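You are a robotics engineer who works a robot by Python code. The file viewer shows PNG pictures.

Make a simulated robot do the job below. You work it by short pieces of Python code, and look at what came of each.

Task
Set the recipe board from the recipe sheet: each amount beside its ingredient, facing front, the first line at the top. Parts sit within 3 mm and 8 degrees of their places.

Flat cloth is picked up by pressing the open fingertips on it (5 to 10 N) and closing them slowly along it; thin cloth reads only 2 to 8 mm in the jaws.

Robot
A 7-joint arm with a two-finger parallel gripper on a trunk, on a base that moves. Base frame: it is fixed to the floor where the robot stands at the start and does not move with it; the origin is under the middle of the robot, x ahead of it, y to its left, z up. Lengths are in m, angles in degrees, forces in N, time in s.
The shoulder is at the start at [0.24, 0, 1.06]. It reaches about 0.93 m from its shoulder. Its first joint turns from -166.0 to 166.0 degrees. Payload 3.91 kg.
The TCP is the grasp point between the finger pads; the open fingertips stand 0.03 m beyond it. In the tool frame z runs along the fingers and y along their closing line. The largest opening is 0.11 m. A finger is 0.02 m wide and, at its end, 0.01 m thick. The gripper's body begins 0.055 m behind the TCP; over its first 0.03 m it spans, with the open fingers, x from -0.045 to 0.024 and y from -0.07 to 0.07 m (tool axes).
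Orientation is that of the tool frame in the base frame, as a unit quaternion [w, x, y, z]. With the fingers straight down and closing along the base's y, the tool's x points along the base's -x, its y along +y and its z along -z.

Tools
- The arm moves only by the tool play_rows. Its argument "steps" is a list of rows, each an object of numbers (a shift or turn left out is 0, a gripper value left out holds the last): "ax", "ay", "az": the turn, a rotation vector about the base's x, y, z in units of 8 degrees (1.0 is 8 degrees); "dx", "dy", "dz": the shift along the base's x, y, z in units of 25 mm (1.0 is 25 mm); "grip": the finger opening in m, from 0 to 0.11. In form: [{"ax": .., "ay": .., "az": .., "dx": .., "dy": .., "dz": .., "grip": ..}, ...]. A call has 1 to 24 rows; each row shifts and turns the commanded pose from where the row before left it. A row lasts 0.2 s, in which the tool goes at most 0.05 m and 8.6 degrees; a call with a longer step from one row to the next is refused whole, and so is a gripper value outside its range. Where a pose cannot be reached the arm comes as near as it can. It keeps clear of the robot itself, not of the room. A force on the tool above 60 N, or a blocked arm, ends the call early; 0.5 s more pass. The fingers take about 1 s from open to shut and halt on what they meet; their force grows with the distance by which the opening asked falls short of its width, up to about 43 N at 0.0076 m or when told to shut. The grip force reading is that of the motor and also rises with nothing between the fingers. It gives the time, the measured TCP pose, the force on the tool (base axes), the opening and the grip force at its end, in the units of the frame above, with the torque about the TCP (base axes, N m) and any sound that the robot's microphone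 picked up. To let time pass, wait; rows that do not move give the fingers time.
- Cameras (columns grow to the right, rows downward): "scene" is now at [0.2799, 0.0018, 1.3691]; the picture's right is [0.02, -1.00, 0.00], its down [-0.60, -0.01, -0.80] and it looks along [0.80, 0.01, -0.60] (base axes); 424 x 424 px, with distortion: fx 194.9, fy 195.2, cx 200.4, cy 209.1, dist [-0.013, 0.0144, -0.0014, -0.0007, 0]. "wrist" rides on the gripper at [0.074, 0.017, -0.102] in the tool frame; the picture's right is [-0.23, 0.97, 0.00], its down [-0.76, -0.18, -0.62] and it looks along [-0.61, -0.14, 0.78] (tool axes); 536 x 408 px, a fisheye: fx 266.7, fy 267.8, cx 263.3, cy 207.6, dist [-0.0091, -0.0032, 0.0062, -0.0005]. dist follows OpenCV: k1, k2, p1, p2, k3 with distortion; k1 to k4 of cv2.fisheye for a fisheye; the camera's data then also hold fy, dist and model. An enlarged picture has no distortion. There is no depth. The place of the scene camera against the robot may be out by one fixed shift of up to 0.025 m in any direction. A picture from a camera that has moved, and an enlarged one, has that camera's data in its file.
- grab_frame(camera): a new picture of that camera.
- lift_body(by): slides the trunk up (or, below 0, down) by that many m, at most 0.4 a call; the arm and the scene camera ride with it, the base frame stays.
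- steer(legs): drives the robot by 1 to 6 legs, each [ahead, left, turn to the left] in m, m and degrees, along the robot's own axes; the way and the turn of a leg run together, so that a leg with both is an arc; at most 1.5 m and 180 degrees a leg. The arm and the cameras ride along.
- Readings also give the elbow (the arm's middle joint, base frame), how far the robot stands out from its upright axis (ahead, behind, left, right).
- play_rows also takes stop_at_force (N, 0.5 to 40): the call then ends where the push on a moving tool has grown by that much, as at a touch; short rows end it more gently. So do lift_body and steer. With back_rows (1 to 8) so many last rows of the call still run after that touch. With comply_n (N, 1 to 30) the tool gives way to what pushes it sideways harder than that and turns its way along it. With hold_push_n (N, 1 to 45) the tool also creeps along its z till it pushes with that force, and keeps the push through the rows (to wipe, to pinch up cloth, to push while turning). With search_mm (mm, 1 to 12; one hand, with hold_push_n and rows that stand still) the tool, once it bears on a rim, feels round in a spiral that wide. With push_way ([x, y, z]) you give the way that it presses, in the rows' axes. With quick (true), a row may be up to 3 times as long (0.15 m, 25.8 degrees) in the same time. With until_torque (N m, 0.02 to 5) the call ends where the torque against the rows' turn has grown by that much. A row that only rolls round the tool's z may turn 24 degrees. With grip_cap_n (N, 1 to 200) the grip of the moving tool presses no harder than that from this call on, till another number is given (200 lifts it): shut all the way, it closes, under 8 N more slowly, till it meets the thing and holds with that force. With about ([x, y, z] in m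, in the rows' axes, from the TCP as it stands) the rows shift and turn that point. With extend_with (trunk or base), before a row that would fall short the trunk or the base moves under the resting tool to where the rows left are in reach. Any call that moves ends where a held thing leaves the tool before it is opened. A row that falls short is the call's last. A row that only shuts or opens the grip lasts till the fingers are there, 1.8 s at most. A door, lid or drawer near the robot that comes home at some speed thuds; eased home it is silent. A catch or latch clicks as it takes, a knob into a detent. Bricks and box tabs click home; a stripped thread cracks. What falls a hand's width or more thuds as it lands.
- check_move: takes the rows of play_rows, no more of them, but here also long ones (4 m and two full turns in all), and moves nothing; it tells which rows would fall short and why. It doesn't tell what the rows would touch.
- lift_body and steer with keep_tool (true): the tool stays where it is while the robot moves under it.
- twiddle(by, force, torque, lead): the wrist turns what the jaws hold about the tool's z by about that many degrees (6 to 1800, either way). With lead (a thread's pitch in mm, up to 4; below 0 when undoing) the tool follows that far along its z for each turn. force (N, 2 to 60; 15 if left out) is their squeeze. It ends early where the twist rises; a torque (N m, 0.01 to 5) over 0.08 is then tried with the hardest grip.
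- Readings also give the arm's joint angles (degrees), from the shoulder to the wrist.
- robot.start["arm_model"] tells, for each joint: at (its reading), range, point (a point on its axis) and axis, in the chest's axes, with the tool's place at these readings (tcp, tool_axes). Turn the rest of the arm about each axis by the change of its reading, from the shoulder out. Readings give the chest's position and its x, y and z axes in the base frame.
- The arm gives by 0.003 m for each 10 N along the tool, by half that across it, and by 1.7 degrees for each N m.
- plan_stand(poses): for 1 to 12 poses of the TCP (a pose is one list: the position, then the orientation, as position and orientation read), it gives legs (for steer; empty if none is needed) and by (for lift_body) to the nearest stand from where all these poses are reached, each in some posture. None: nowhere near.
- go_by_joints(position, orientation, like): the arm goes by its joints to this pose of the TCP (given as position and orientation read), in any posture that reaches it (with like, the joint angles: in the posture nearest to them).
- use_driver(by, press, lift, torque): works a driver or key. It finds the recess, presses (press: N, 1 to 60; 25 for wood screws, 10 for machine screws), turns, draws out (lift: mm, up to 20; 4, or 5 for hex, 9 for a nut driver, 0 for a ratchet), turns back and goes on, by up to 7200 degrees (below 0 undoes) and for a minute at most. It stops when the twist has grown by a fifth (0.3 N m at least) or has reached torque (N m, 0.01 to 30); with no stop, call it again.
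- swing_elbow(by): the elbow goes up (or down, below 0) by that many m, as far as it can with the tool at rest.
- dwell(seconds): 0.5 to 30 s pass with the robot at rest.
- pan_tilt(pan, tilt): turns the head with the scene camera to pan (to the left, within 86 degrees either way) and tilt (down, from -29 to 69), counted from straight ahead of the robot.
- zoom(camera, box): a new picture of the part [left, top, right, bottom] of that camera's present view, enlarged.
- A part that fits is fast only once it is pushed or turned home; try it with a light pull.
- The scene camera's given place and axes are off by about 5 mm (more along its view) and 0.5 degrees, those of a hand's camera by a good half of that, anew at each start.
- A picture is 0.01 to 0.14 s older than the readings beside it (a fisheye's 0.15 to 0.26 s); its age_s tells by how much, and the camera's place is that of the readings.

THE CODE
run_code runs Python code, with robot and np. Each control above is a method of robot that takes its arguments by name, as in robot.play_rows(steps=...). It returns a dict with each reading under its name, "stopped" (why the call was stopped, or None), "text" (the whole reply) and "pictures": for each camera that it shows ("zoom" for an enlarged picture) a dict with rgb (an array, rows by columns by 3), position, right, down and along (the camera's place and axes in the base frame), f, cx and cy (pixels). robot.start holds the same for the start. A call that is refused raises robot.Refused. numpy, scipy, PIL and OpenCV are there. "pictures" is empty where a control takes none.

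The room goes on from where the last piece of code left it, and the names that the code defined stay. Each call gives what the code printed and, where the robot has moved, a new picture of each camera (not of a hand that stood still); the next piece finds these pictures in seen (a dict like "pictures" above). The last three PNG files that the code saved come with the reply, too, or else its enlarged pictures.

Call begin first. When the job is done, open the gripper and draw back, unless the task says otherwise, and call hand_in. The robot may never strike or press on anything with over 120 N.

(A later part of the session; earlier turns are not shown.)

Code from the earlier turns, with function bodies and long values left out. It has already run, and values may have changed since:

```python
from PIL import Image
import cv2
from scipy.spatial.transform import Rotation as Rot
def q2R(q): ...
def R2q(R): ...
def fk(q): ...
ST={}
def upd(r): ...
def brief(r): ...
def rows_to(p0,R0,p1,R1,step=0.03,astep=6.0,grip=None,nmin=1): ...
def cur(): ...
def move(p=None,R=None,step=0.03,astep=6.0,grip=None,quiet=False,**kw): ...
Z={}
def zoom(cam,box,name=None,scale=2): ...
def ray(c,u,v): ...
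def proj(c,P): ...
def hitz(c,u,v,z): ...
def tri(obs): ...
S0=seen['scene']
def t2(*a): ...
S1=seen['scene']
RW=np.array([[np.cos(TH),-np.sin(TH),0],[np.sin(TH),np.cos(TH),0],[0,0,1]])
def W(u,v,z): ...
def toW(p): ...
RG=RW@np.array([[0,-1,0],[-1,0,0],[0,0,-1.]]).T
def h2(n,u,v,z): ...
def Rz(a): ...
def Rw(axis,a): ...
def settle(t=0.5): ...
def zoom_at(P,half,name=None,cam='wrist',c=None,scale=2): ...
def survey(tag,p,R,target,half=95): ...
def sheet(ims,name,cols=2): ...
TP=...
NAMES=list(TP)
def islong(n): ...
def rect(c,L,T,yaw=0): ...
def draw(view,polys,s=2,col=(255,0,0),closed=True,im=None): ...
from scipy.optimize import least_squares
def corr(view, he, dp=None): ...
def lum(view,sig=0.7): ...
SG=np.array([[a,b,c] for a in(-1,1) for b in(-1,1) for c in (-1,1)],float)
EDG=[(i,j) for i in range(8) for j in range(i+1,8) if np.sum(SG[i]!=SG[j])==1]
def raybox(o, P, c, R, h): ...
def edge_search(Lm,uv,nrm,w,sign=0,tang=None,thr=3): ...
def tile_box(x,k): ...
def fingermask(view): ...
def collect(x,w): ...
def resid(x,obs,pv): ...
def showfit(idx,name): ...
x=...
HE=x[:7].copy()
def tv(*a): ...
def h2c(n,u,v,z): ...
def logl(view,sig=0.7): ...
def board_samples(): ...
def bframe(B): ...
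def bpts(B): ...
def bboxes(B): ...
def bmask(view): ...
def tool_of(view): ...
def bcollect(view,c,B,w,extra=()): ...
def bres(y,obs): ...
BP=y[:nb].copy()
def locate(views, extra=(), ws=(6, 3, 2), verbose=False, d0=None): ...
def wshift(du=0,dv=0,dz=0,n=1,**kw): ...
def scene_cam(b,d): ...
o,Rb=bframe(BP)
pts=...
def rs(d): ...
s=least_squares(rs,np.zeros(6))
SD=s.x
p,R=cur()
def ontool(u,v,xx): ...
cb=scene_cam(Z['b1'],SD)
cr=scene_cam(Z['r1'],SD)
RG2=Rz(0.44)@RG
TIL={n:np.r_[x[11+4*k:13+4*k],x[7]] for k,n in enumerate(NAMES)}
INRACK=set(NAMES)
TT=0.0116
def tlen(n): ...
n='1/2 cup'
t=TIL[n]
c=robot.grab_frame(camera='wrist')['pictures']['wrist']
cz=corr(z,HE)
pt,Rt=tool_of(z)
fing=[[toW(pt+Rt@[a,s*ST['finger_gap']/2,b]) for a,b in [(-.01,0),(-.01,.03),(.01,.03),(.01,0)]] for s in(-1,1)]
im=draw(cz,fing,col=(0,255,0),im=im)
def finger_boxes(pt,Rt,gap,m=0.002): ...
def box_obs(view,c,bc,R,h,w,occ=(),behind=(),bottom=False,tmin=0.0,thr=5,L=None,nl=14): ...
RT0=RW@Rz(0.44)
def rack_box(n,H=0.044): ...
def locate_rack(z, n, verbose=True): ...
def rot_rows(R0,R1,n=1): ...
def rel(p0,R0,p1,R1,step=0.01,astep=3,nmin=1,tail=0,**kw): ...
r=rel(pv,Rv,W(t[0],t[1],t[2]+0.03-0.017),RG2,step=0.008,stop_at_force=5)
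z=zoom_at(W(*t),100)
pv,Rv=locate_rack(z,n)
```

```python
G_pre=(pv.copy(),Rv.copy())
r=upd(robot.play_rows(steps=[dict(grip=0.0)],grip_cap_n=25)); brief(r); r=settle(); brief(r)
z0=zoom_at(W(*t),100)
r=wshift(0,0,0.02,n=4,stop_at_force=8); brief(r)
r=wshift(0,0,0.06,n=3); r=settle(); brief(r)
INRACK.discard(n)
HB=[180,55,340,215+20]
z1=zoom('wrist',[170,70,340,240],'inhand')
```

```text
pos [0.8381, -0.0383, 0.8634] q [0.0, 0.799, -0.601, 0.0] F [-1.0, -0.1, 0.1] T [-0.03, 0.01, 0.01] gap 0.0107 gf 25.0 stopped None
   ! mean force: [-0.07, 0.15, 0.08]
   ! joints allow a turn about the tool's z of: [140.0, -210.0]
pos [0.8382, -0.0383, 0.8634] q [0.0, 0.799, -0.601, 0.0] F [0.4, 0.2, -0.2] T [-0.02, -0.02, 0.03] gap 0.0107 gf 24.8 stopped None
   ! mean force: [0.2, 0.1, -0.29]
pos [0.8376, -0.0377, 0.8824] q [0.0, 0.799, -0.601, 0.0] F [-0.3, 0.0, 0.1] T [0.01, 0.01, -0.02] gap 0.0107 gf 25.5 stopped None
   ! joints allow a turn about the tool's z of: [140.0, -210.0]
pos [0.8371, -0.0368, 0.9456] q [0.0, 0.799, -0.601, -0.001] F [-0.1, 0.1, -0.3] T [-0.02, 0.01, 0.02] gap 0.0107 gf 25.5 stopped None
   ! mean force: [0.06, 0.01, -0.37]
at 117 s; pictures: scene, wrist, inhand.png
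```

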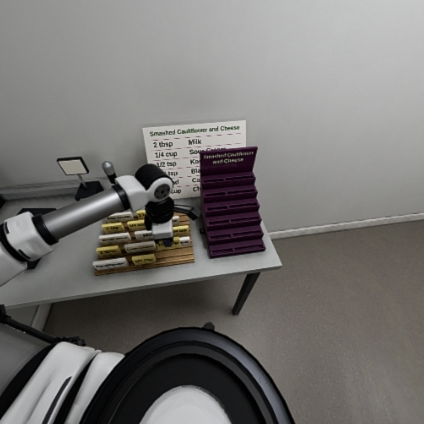

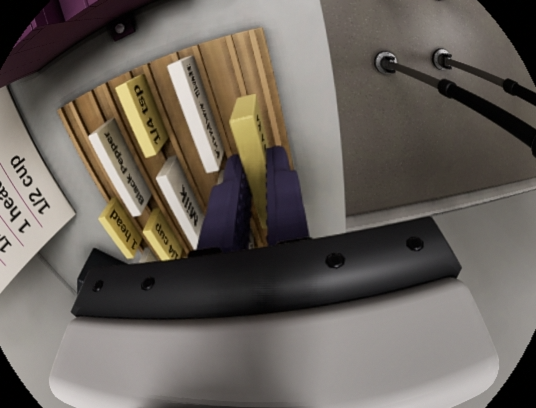

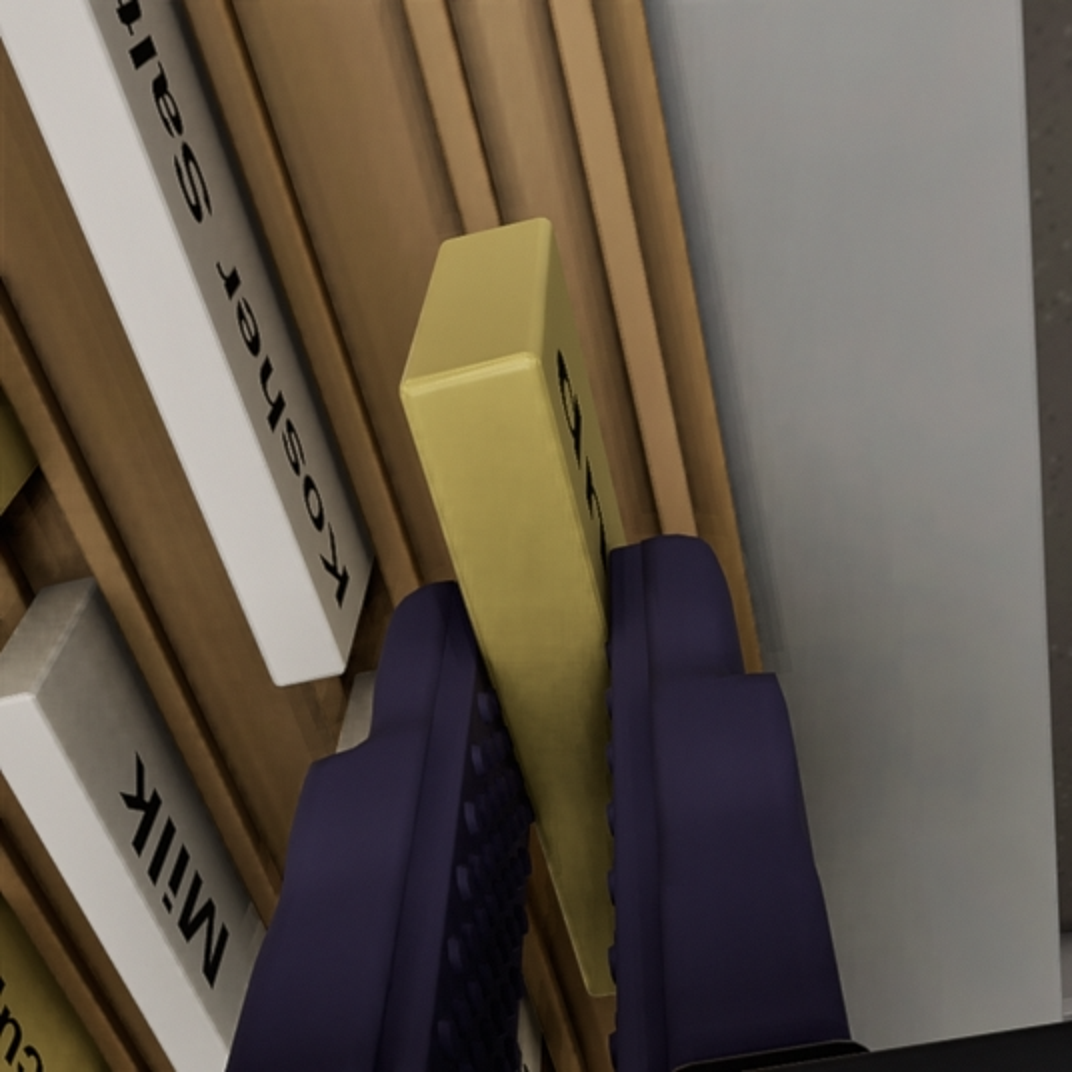

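```python
def slot(k,long_):
    o,R=bframe(BP); vv=(BP[7]+BP[8])/2 if long_ else (BP[9]+BP[10])/2
    return o+R@np.array([(BP[12]+BP[13])/2+k*BP[4],vv,k*BP[5]])
RB=bframe(BP)[1]
RGB=RB@RW.T@RG
# tile frame in tool: tile axes (thickness=+u, length=+v, up)
RTT=RG.T@RW
def hand_box(pt,Rt,g,n):
    # g: top centre (tool xyz), rotvec (tool), height
    R=Rt@Rot.from_rotvec(g[3:6]).as_matrix()@RTT
    return pt+Rt@g[:3]-R[:,2]*g[6]/2,R,np.array([TT/2,tlen(n)/2,g[6]/2])
def fit_hand(z,n,g0,sig,ws=(10,6,3),verbose=True,behind=()):
    c=corr(z,HE); pt,Rt=tool_of(z); g=g0.copy(); occ=finger_boxes(pt,Rt,0.012,0.001)
    for w in ws:
        loc,uv,nr=box_obs(z,c,*hand_box(pt,Rt,g,n),w,occ,behind,bottom=True,nl=30)
        def res(g):
            bc,R,h=hand_box(pt,Rt,g,n)
            return np.r_[np.sum((proj(c,bc+(loc*h)@R.T)-uv)*nr,1),(g-g0)/sig*0.5]
        s=least_squares(res,g,loss='soft_l1',f_scale=0.5,x_scale=1e-3); g=s.x
    if verbose: print('  hand fit n',len(loc),'med',np.median(np.abs(s.fun[:-7])).round(2),'top',(g[:3]*1e3).round(2),'rot',np.degrees(g[3:6]).round(2),'H',(g[6]*1e3).round(1))
    return g,(loc,uv)
def boxpolys(bc,R,h):
    return [(bc+(SG[[a,b]]*h)@R.T)@RW for a,b in EDG]
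g0=np.r_[G_pre[1].T@(W(*t)-G_pre[0]),0,0,0,0.045]; g0[1]=0; print(g0)
S=slot(0,False)
move(S+[0,0,0.12],RGB,quiet=True)
r=move(S+[0,0,0.0565+0.015],RGB,step=0.015); settle()
z=zoom('wrist',[150,10,370,230])
z2=zoom('wrist',[190,80,340,230])
g,(loc,uv)=fit_hand(z2,n,g0,np.array([1e-3,1e-3,5e-4,.01,.005,.01,3e-3]))
pt,Rt=tool_of(z2); im=draw(corr(z2,HE),boxpolys(*hand_box(pt,Rt,g,n)))
for p in uv: cv2.circle(im,tuple(np.round((p+.5)*2-.5).astype(int)),2,(0,255,0),-1)
Image.fromarray(im).save('a.png')
pt,Rt=tool_of(z)
d,cs,ob=locate(z,extra=[(lambda b:(b[0],b[1],b[2]+0.002))(hand_box(pt,Rt,g,n))]+finger_boxes(pt,Rt,0.012),verbose=True)
im=cv2.resize(np.clip(z['rgb']*1.6,0,255).astype(np.uint8),None,fx=2,fy=2,interpolation=cv2.INTER_CUBIC)
for p in proj(cs[0],bpts(BP)[ob[0][0]]): cv2.circle(im,tuple(np.round((p+.5)*2-.5).astype(int)),2,(0,255,0),-1)
Image.fromarray(im).save('b.png')
```

```text
[0.00062093 0.         0.01136292 0.         0.         0.
 0.045     ]
pos [0.8839, -0.2045, 0.8974] q [0.003, 0.799, -0.602, 0.002] F [-0.5, -0.2, -0.5] T [0.02, 0.01, -0.04] gap 0.0107 gf 24.8 stopped None
   ! joints allow a turn about the tool's z of: [160.0, -180.0]
  hand fit n 51 med 0.08 top [ 0.64  0.36 11.39] rot [ 0.09 -0.08  0.18] H 42.7
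  n 53 med 0.18 d(mm,W) [ 0.45  0.64 -0.51] rot [ 0.   -0.   -0.01] sd [0.08 0.08 0.09]
at 120 s; pictures: scene, wrist, a.png, b.png
```

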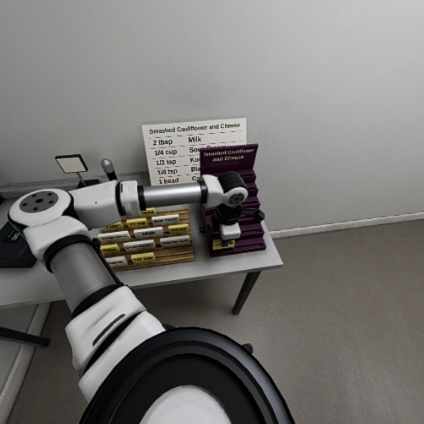

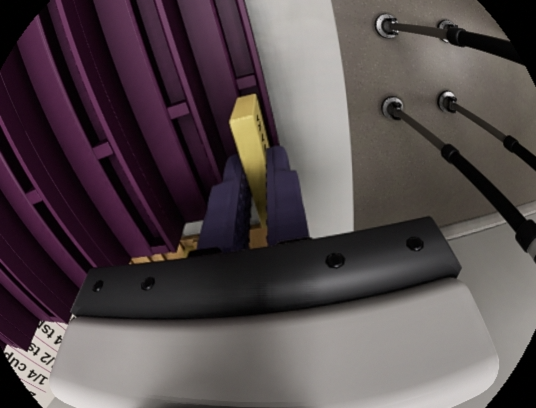

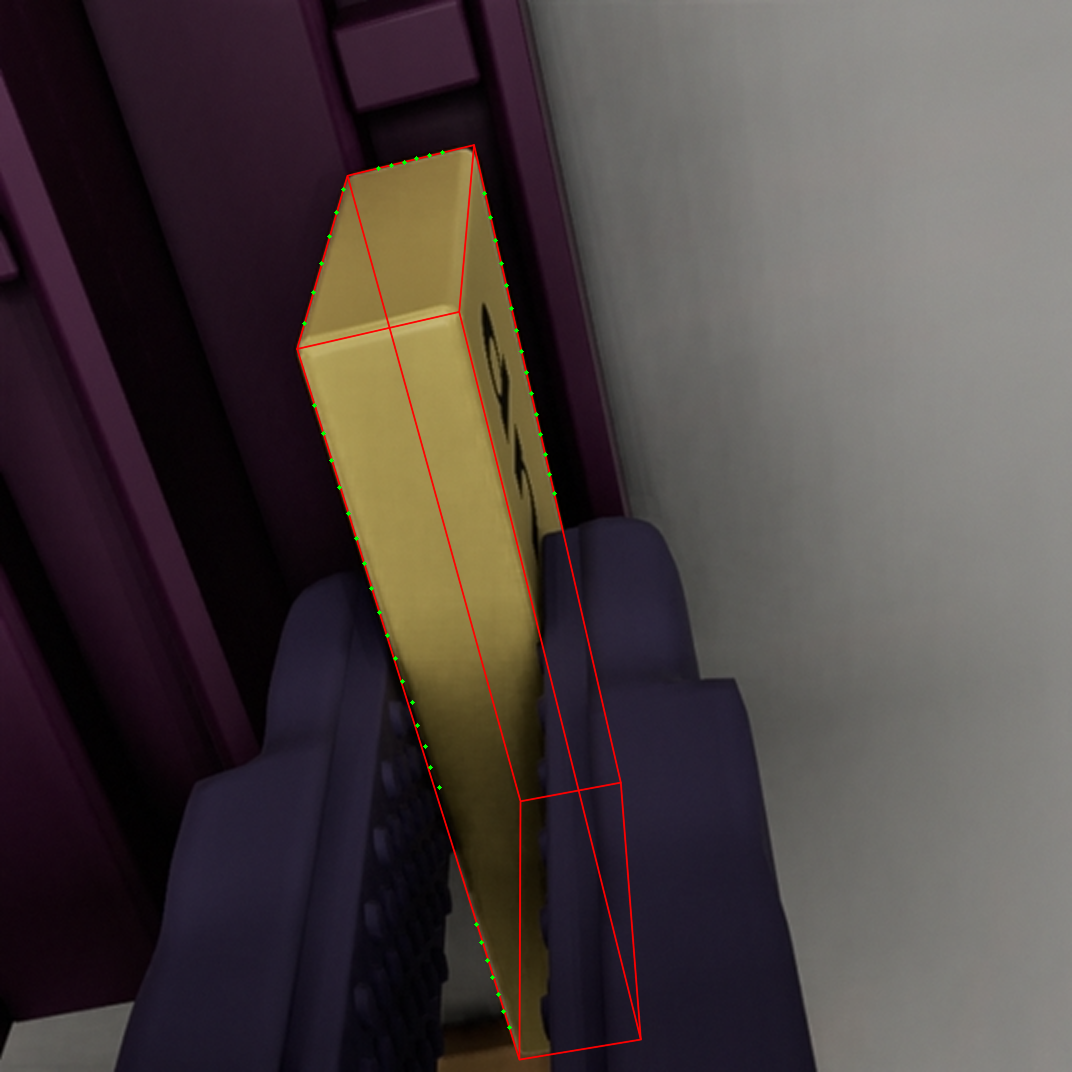

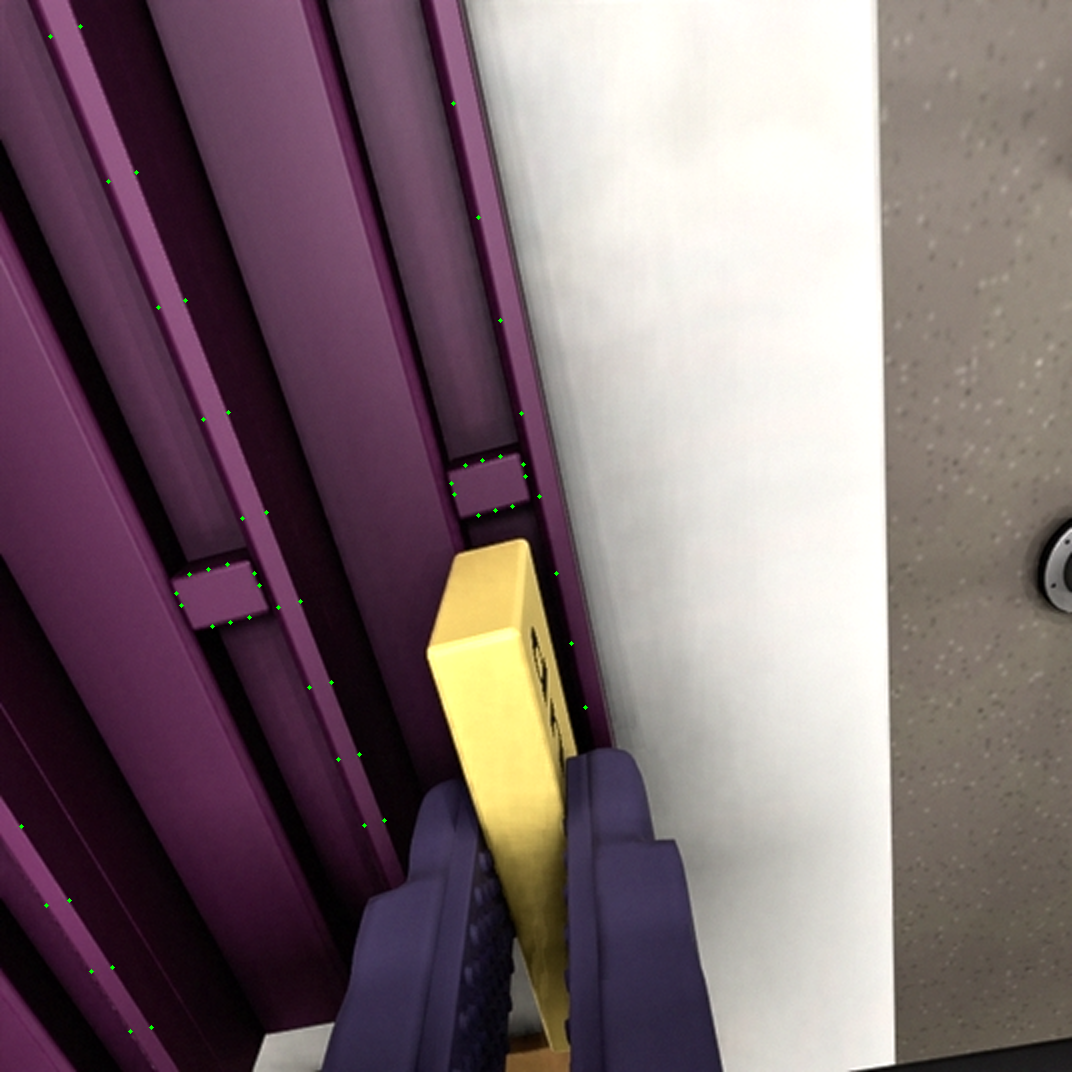

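```python
def measure(n,k,g,verbose=True,refit=True):
    za=zoom('wrist',[130,0,380,250])
    if refit: g,_=fit_hand(za,n,g,np.array([5e-4,5e-4,3e-4,.005,.003,.005,1e-4]),ws=(4,2),verbose=verbose,behind=placed_boxes())
    pt,Rt=tool_of(za)
    hb=hand_box(pt,Rt,g,n)
    d,cs,ob=locate(za,extra=[(hb[0],hb[1],hb[2]+0.002)]+finger_boxes(pt,Rt,0.012)+[(a,b,c+0.002) for a,b,c in placed_boxes()],verbose=verbose)
    Rd=Rot.from_rotvec(d[3:]).as_matrix(); c0=corr(za,HE)['position']
    pv=c0+d[:3]+Rd@(pt-c0); Rv=Rd@Rt
    bc,R,h=hand_box(pv,Rv,g,n); bot=bc-R[:,2]*h[2]
    e=RB.T@(bot-slot(k,islong(n))); er=np.degrees(Rot.from_matrix(RB.T@R).as_rotvec())
    if verbose: print('  bottom err mm',(e*1e3).round(2),'rot',er.round(2))
    return dict(e=e,er=er,pv=pv,Rv=Rv,g=g,z=za,bot=bot,R=R)
PLACED={}
SDEP=0.010
def placed_boxes():
    return [(slot(k,islong(m))+[0,0,0.022-SDEP],RB,np.array([.006,tlen(m)/2,0.022])) for m,k in PLACED.items()]
def bshift(d,rv=(0,0,0),n=1,tail=0,about=None,**kw):
    dd=RB@np.array(d,float)/n/0.025; a=RB@np.array(rv,float)/n/8
    rows=[dict(dx=float(dd[0]),dy=float(dd[1]),dz=float(dd[2]),ax=float(a[0]),ay=float(a[1]),az=float(a[2]))]*n+[{}]*tail
    if about is not None: kw['about']=[float(q) for q in about]
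    return upd(robot.play_rows(steps=rows,**kw))
m=measure(n,0,g)
r=bshift(np.array([0,0,0.005])-m['e'],-m['er'],n=3,about=m['bot']-m['pv'],stop_at_force=3); brief(r); settle()
m=measure(n,0,m['g'])
c=robot.grab_frame(camera='scene')['pictures']['scene']
zs=zoom_at(S+[0,0,0.01],22,cam='scene',c=c)
Image.fromarray(cv2.resize(np.clip(zs['rgb']*1.5,0,255).astype(np.uint8),None,fx=2,fy=2,interpolation=cv2.INTER_CUBIC)).save('a.png')
```

```text
hand fit n 51 med 0.04 top [ 0.72  0.37 11.39] rot [ 0.07 -0.06  0.13] H 42.7
  n 63 med 0.14 d(mm,W) [ 0.45  0.69 -0.53] rot [ 0.01  0.   -0.01] sd [0.08 0.09 0.1 ]
  bottom err mm [ 0.16  0.   18.16] rot [-0.32  0.13 -0.06]
pos [0.8853, -0.207, 0.8824] q [0.001, 0.799, -0.601, -0.001] F [0.2, 0.1, 0.5] T [-0.01, 0.0, 0.02] gap 0.0107 gf 25.6 stopped None
   ! joints allow a turn about the tool's z of: [160.0, -180.0]
  hand fit n 47 med 0.19 top [ 0.62  0.56 11.44] rot [ 0.18  0.02 -0.31] H 42.7
  n 51 med 0.17 d(mm,W) [-0.12 -1.23 -0.43] rot [-0.01  0.    0.01] sd [0.08 0.08 0.09]
  bottom err mm [-0.22 -0.88  3.74] rot [ 0.07 -0.11  0.34]
at 122 s; pictures: scene, wrist, a.png
```

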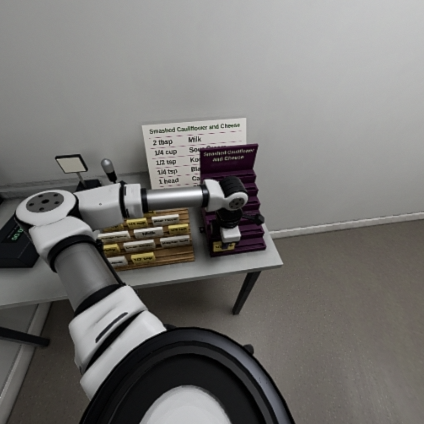

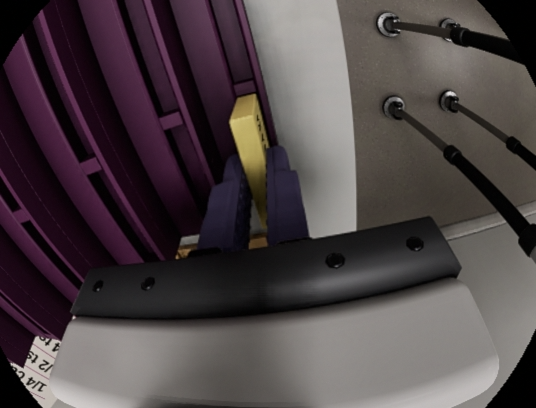

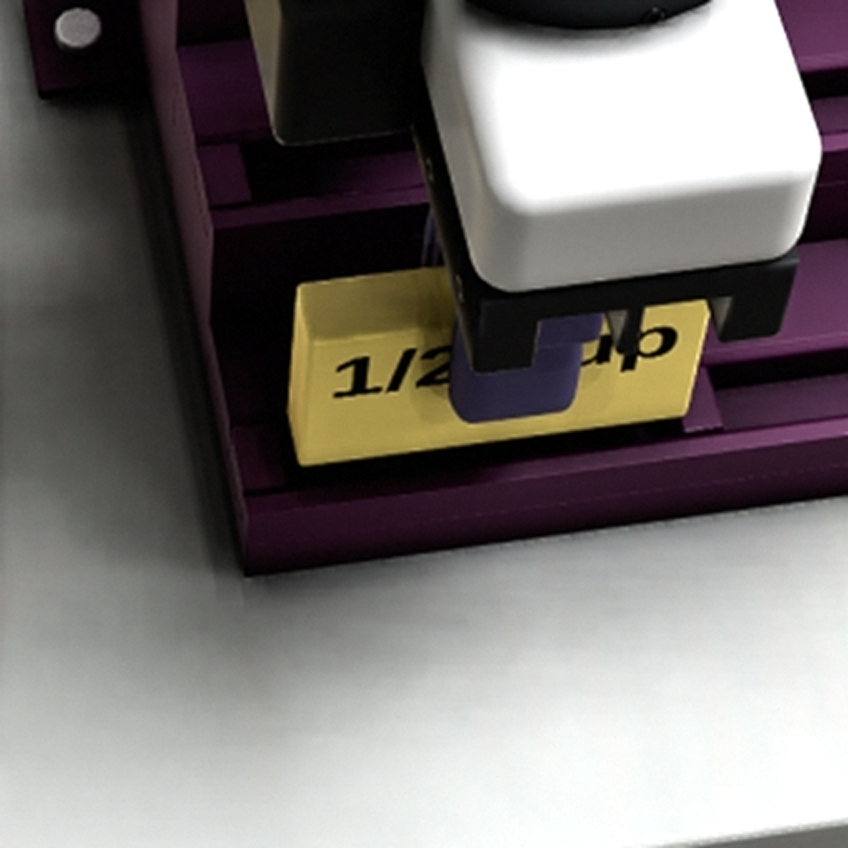

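```python
gfix=g.copy()
def servo(n,k,g,h=0.003,tol=(0.0005,0.00025),maxit=8,off=(0,0)):
    for it in range(maxit):
        m=measure(n,k,g,verbose=False,refit=False); e=m['e']-[off[0],off[1],0]
        print('  servo',it,(m['e']*1e3).round(2),m['er'].round(2))
        if abs(e[0])<tol[0] and abs(e[1])<tol[1] and abs(e[2]-h)<0.002 and np.abs(m['er']).max()<0.4: return m,True
        d=-e*[1,1,0]; d[:2]*=np.where(np.abs(e[:2])<0.002,0.8,1)
        if abs(e[2]-h)>0.0015: d[2]=h-e[2]
        rv=-m['er'] if np.abs(m['er']).max()>0.3 else np.zeros(3)
        r=bshift(d,rv,n=max(1,int(np.ceil(np.linalg.norm(d)/0.005))),about=m['bot']-m['pv'],tail=2,stop_at_force=4)
        if r['stopped']: brief(r); return m,False
    return measure(n,k,g,verbose=False,refit=False),False
m,ok=servo(n,0,gfix)
if ok:
    r=bshift([0,0,-m['e'][2]-0.004],n=5,stop_at_force=3); brief(r); r=settle(); brief(r)
    m=measure(n,0,gfix)
```

```text
servo 0 [-0.09 -0.83  3.79] [ 0.17 -0.02 -0.15]
  servo 1 [-0.99  0.94  3.83] [ 0.21  0.01 -0.09]
  servo 2 [0.21 0.28 3.47] [ 0.29 -0.01 -0.12]
  servo 3 [0.12 0.31 4.31] [ 0.22  0.04 -0.16]
  servo 4 [-0.09 -0.75  5.23] [ 0.22 -0.   -0.15]
  servo 5 [-0.03 -0.66  2.58] [ 0.21 -0.02 -0.11]
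  servo 6 [0.25 0.39 2.44] [ 0.17  0.02 -0.17]
  servo 7 [0.24 0.31 2.42] [ 0.17  0.02 -0.18]
at 128 s; pictures: scene, wrist, 201_zoom.png, 203_zoom.png, 205_zoom.png
```

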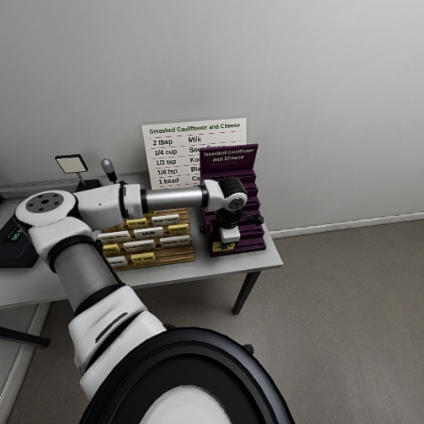

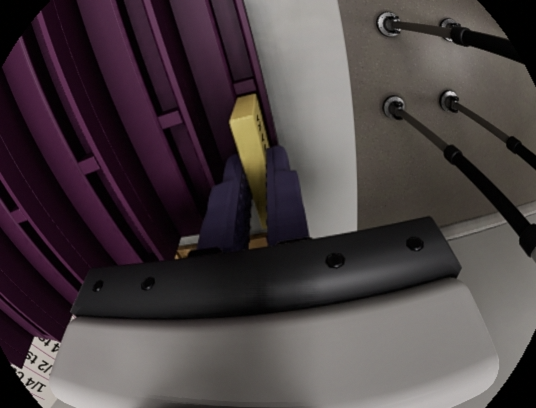

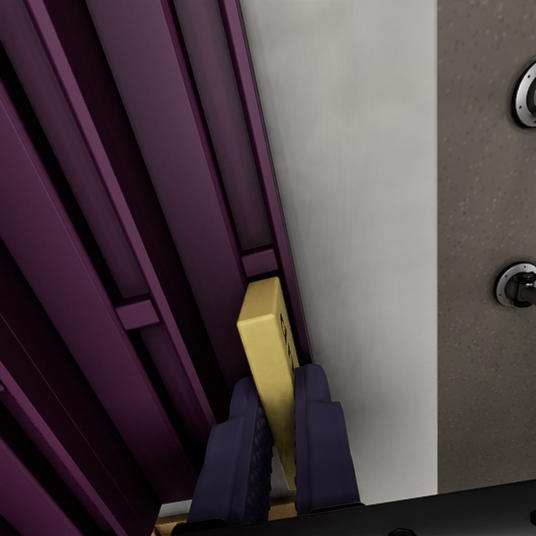

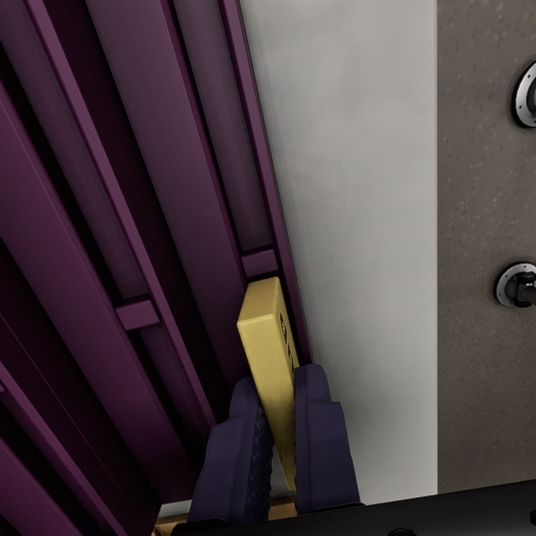

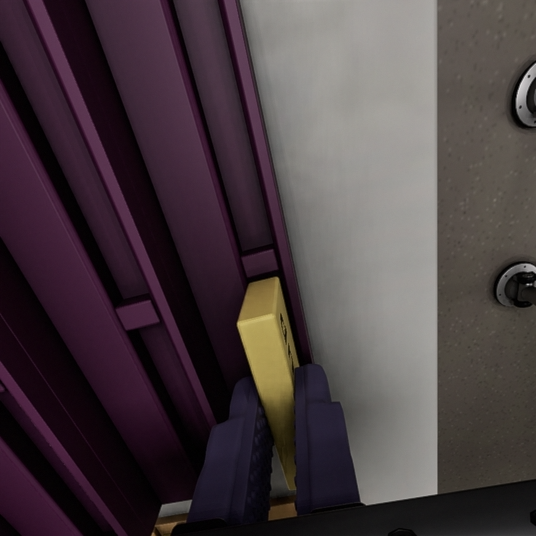

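```python
r=bshift([0,-0.0002,-0.0065],n=5,stop_at_force=3); brief(r); r=settle(); brief(r)
m=measure(n,0,gfix)
Image.fromarray(m['z']['rgb']).resize((1072,1072),Image.BICUBIC).save('a.png')
```

```text
pos [0.8833, -0.2074, 0.8762] q [0.0, 0.799, -0.601, -0.001] F [-0.2, 0.9, -1.6] T [0.04, 0.02, 0.01] gap 0.0107 gf 25.0 stopped stopped in row 5: the force on the tool changed by as much as was asked; the commanded pose now lies on the row's line, as far along as the tool got
   ! joints allow a turn about the tool's z of: [160.0, -180.0]
   ! stopped in row 5: the force on the tool changed by as much as was asked; the commanded pose now lies on the row's line, as far along as the tool got
pos [0.8833, -0.2074, 0.8762] q [0.0, 0.799, -0.601, -0.001] F [0.1, 0.1, -0.4] T [0.06, 0.02, 0.01] gap 0.0107 gf 25.1 stopped None
   ! mean force: [-0.49, 0.92, -0.43]
  hand fit n 49 med 0.17 top [ 0.57  0.48 11.45] rot [ 0.24 -0.03 -0.14] H 42.7
  n 48 med 0.14 d(mm,W) [-0.03 -0.96 -1.49] rot [-0.01  0.    0.01] sd [0.07 0.08 0.09]
  bottom err mm [ 0.06 -0.21 -2.21] rot [ 0.27 -0.23  0.22]
at 130 s; pictures: scene, wrist, a.png
```

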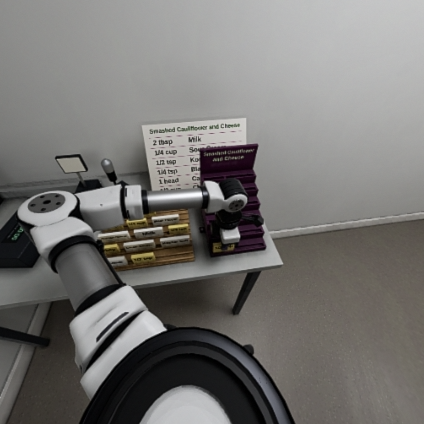

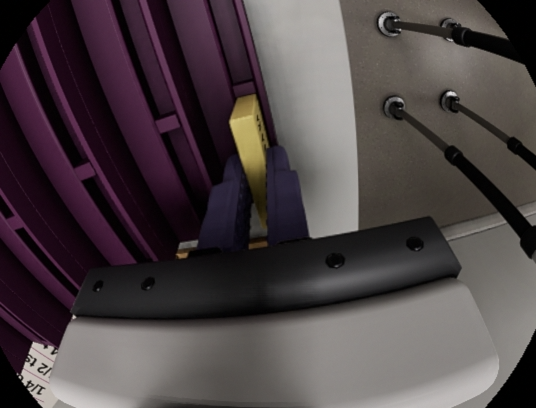

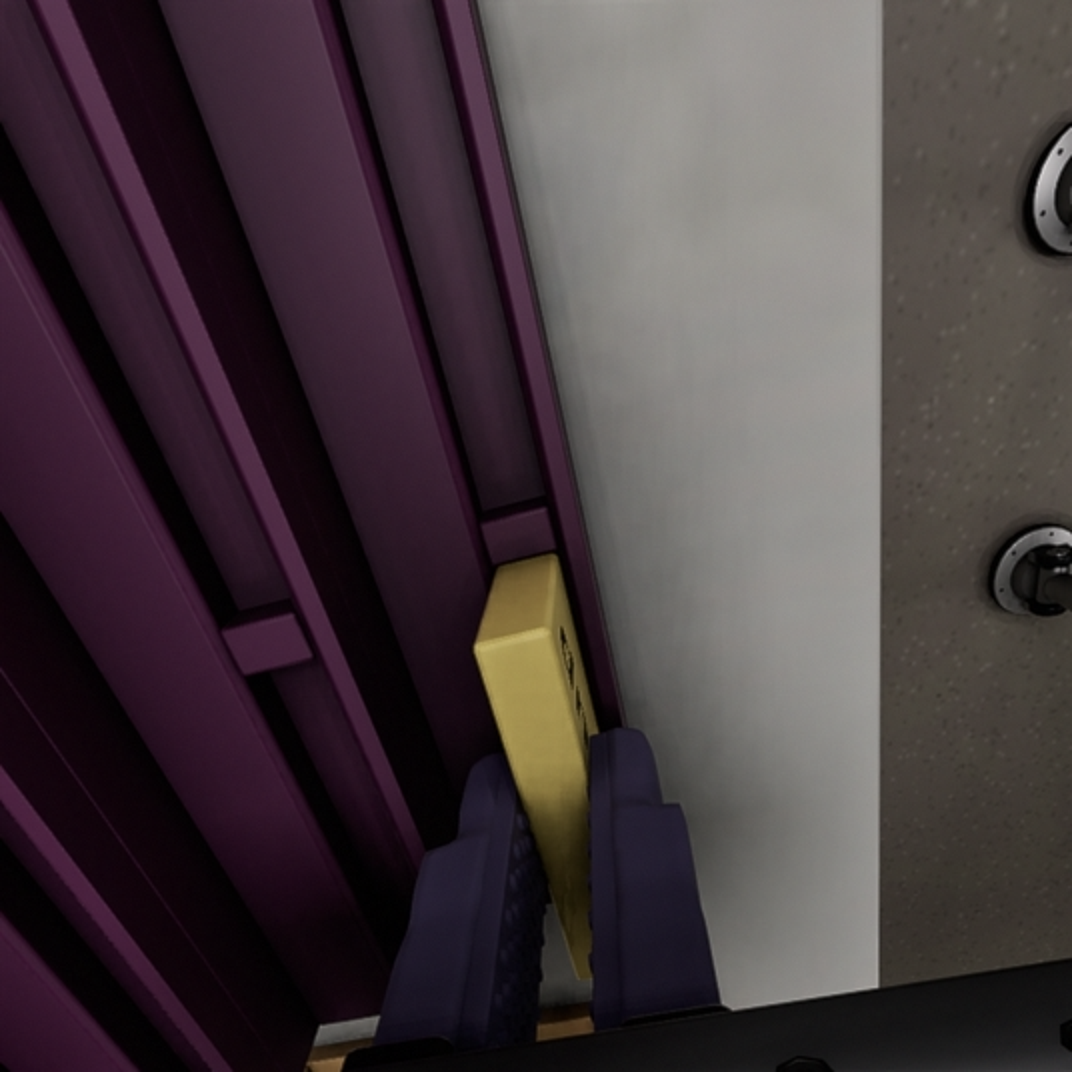

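```python
r=bshift([0,0.0003,-0.014],n=10,stop_at_force=6); brief(r); r=settle(); brief(r)
m=measure(n,0,gfix,refit=False)
c=robot.grab_frame(camera='scene')['pictures']['scene']
zs=zoom_at(S+[0,0,0.01],22,cam='scene',c=c)
Image.fromarray(cv2.resize(np.clip(zs['rgb']*1.5,0,255).astype(np.uint8),None,fx=2,fy=2,interpolation=cv2.INTER_CUBIC)).save('a.png')
```

```text
pos [0.8833, -0.2051, 0.8666] q [0.001, 0.799, -0.601, -0.001] F [-0.1, -0.5, -0.1] T [-0.04, -0.04, 0.01] gap 0.0107 gf 24.7 stopped stopped in row 10: the force on the tool changed by as much as was asked; the commanded pose now lies on the row's line, as far along as the tool got
   ! joints allow a turn about the tool's z of: [160.0, -180.0]
   ! stopped in row 10: the force on the tool changed by as much as was asked; the commanded pose now lies on the row's line, as far along as the tool got
pos [0.8833, -0.2051, 0.8666] q [0.001, 0.799, -0.601, -0.001] F [0.7, 0.5, 0.5] T [-0.04, -0.05, 0.02] gap 0.0107 gf 25.8 stopped None
   ! mean force: [0.1, -0.21, 0.04]
  n 47 med 0.23 d(mm,W) [ 0.22 -0.41 -0.84] rot [-0.    0.    0.02] sd [0.07 0.08 0.09]
  bottom err mm [ -0.16   1.01 -11.37] rot [ 0.19 -0.03 -0.15]
at 133 s; pictures: scene, wrist, a.png
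```

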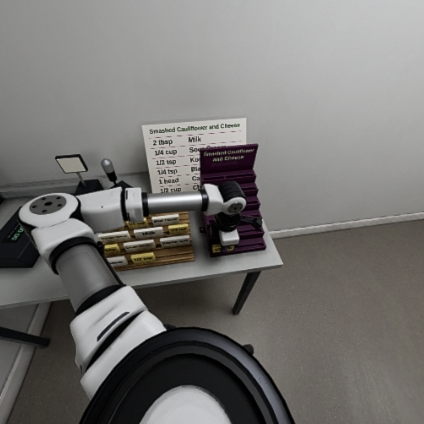

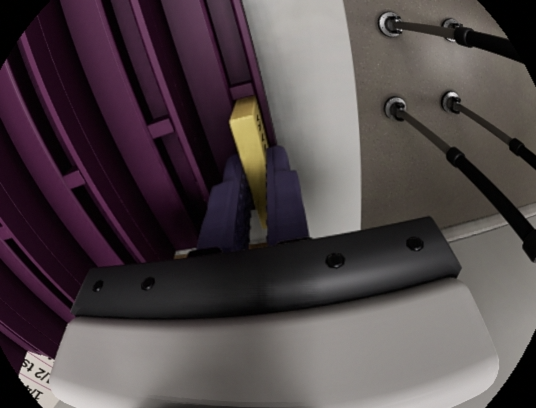

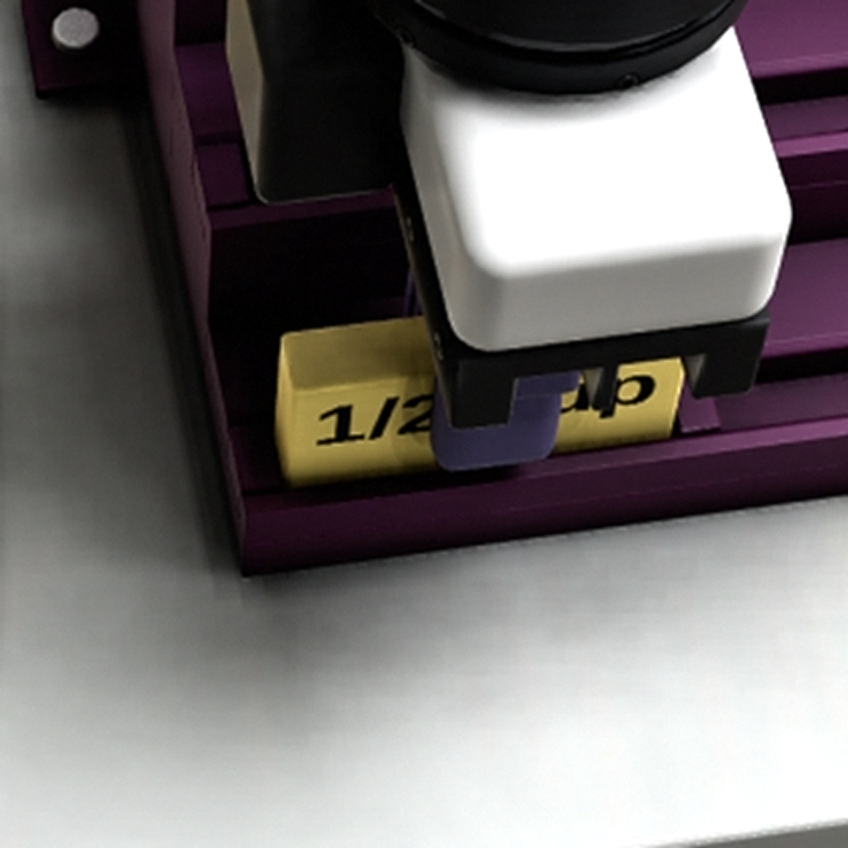

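```python
SDEP=0.012
r=upd(robot.play_rows(steps=[dict(grip=0.018),{},{}])); brief(r)
r=bshift([0,0,0.03],n=4,stop_at_force=6); brief(r)
r=bshift([0,0,0.05],n=2); settle()
PLACED[n]=0
z=zoom('wrist',[130,0,380,250]); pt,Rt=tool_of(z)
d,cs,ob=locate(z,extra=finger_boxes(pt,Rt,0.018)+[(a,b,c+0.002) for a,b,c in placed_boxes()],verbose=True)
bc,R,h=placed_boxes()[0]; h=np.array([TT/2,tlen(n)/2,0.0427/2]); bc=slot(0,False)+[0,0,0.0427/2-0.0118]
Image.fromarray(draw(cs[0],boxpolys(bc,R,h))).save('a.png')
```

```text
pos [0.8833, -0.2051, 0.8666] q [0.001, 0.799, -0.601, -0.001] F [-1.2, -0.4, 0.1] T [-0.03, 0.01, -0.01] gap 0.018 gf 0.1 stopped None
   ! mean force: [0.0, -0.06, 0.0]
   ! joints allow a turn about the tool's z of: [160.0, -180.0]
pos [0.8832, -0.2059, 0.8977] q [0.001, 0.799, -0.601, -0.001] F [-0.8, 0.6, 0.9] T [-0.02, -0.03, 0.02] gap 0.018 gf 0.1 stopped None
   ! joints allow a turn about the tool's z of: [160.0, -180.0]
  n 98 med 0.11 d(mm,W) [-0.78 -1.63  0.12] rot [-0.03  0.01  0.07] sd [0.1  0.17 0.09]
at 138 s; pictures: scene, wrist, a.png
```

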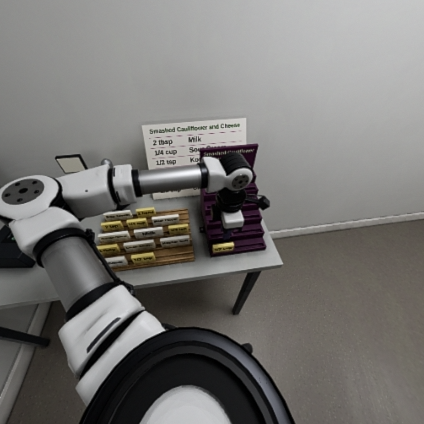

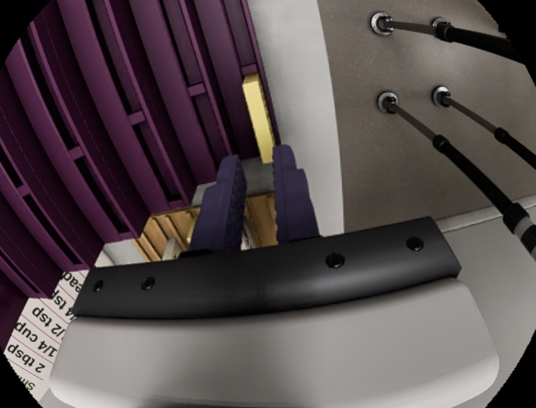

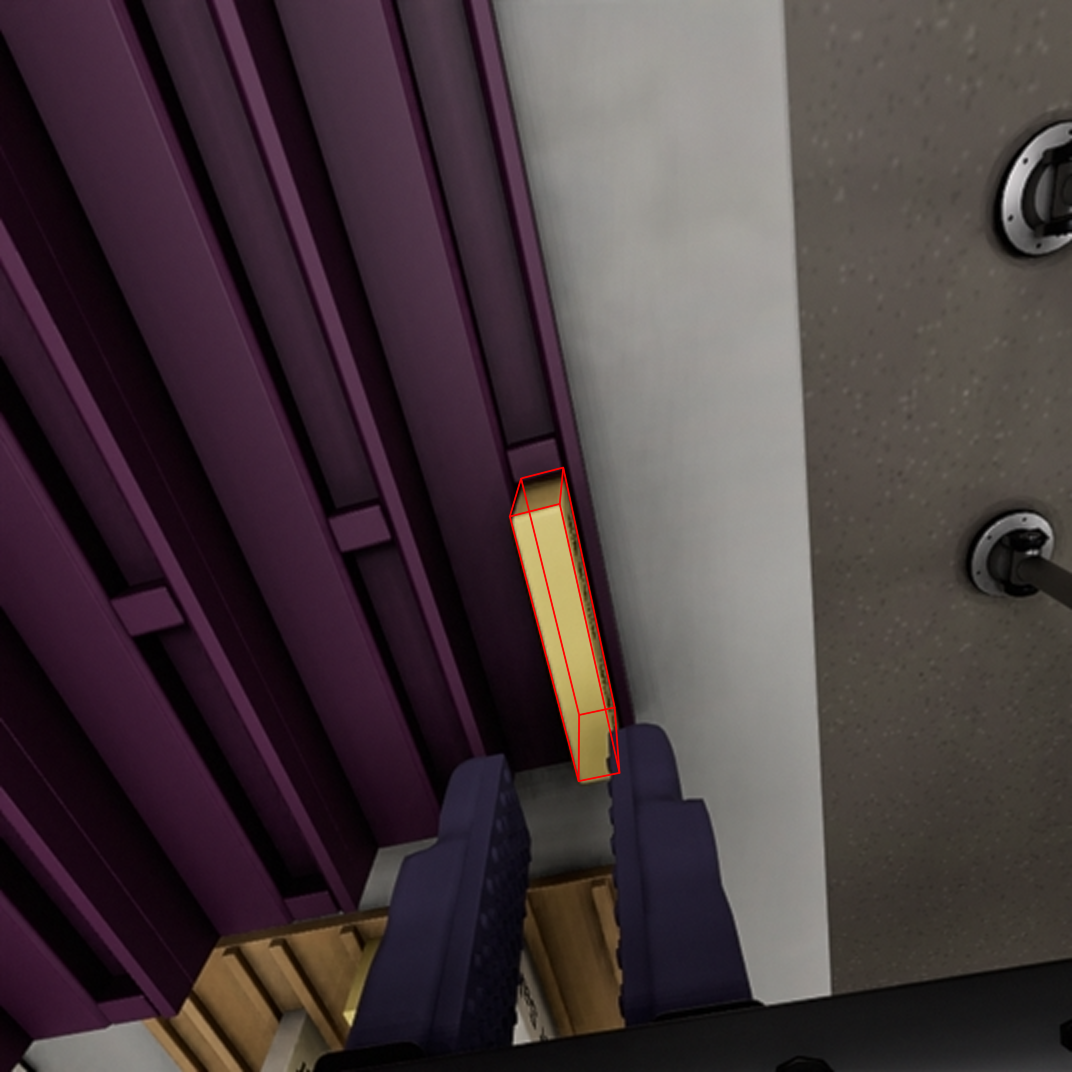

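```python
print('mic top',toW(tri([(S0,149,161),(S1,138,178)])[0]).round(3),'mic base corner',toW(hitz(S1,144,226,0.812)).round(3),'sign top',toW(tri([(S0,127,159),(S1,116,172)])[0]).round(3))
def chk(r,what):
    if r['stopped'] or 'out of reach' in r['text'] or 'sound' in r['text'].lower():
        print('!!',what); brief(r); return False
    return True
def go(p,R=None,**kw):
    r=move(p,R,quiet=True,**kw)
    if not chk(r,'go'): raise RuntimeError('move stopped')
    return r
def elbow_up(zmin=1.17):
    if ST['elbow'][2]<zmin:
        r=upd(robot.swing_elbow(by=float(zmin+0.04-ST['elbow'][2]))); print('  elbow',toW(r['elbow']).round(3),r['joint angles'])
def pick(n,depth=0.017):
    t=TIL[n]; p=toW(ST['position'])
    zs=max(p[2],0.97)
    if p[2]<zs-0.002: go(W(p[0],p[1],zs),RG2)
    if p[1]<-0.3: go(W(p[0],-0.26,zs),RG2,grip=0.03)
    go(W(t[0],t[1],max(0.97,min(zs,1.0))),RG2,grip=0.03)
    elbow_up()
    go(W(t[0],t[1],t[2]+0.048),RG2,step=0.02,grip=0.03); settle()
    z=zoom('wrist',[150,20,360,230]); pv,Rv=locate_rack(z,n)
    tgt=W(t[0],t[1],t[2]+0.03-depth+0.001)
    r=rel(pv,Rv,tgt,RG2,step=0.008,stop_at_force=5)
    if not chk(r,'descend'): raise RuntimeError('touch on the way down')
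    for it in range(3):
        settle(); z=zoom('wrist',[150,40,360,250]); pv,Rv=locate_rack(z,n,False); e=toW(pv)-t-[0,0,0.03-depth]
        print('  grasp err mm',(e*1e3).round(2),np.degrees(toW(Rot.from_matrix(Rv@RG2.T).as_rotvec())).round(2))
        if abs(e[0])<0.0009 and abs(e[1])<0.002 and abs(e[2])<0.0015 or it==2: break
        rel(pv,Rv,pv-W(*e)*0.8,RG2,stop_at_force=5)
    r=upd(robot.play_rows(steps=[dict(grip=0.0)],grip_cap_n=35)); r=settle()
    print('  gap',r['finger_gap'],'gf',r['grasp_force'],'F',r['mean force'] if 'mean force' in r else r['wrist_force'])
    if not 0.008<r['finger_gap']<0.013: raise RuntimeError('bad grasp')
    r=wshift(0,0,0.02,n=4,stop_at_force=8)
    if not chk(r,'lift'): raise RuntimeError('lift stopped')
    r=wshift(0,0,0.07,n=3); INRACK.discard(n)
    g0=np.r_[Rv.T@(W(*t)-pv),gfix[3:]]; g0[1]=gfix[1]
    return g0
n='Cheddar Cheese'; k=0
g0=pick(n); print(g0, ST['joint angles'], toW(ST['elbow']))
```

```text
mic top [ 1.093 -0.075  1.032] mic base corner [ 1.057 -0.06   0.812] sign top [1.122 0.015 1.04 ]
  elbow [0.544 0.03  1.203] [-78.2, 102.0, 94.0, 99.3, 78.9, 83.8, 69.3]
  rack fit n 111 med 0.09 d [ 0.6 -1.9 -0.3]
  grasp err mm [1.41 0.8  1.52] [-0.1   0.15  0.02]
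  grasp err mm [0.32 0.96 0.68] [-0.04  0.14  0.04]
  gap 0.0111 gf 28.8 F [-0.34, 0.3, -0.34]
[ 0.00094897  0.00035966  0.01367771  0.00152475 -0.00135138  0.00310734
  0.04269444] [-77.4, 101.2, 95.6, 99.4, 79.9, 82.7, 69.1] [0.54864723 0.03099984 1.2015    ]
at 152 s; pictures: scene, wrist, 229_zoom.png, 232_zoom.png, 235_zoom.png
```

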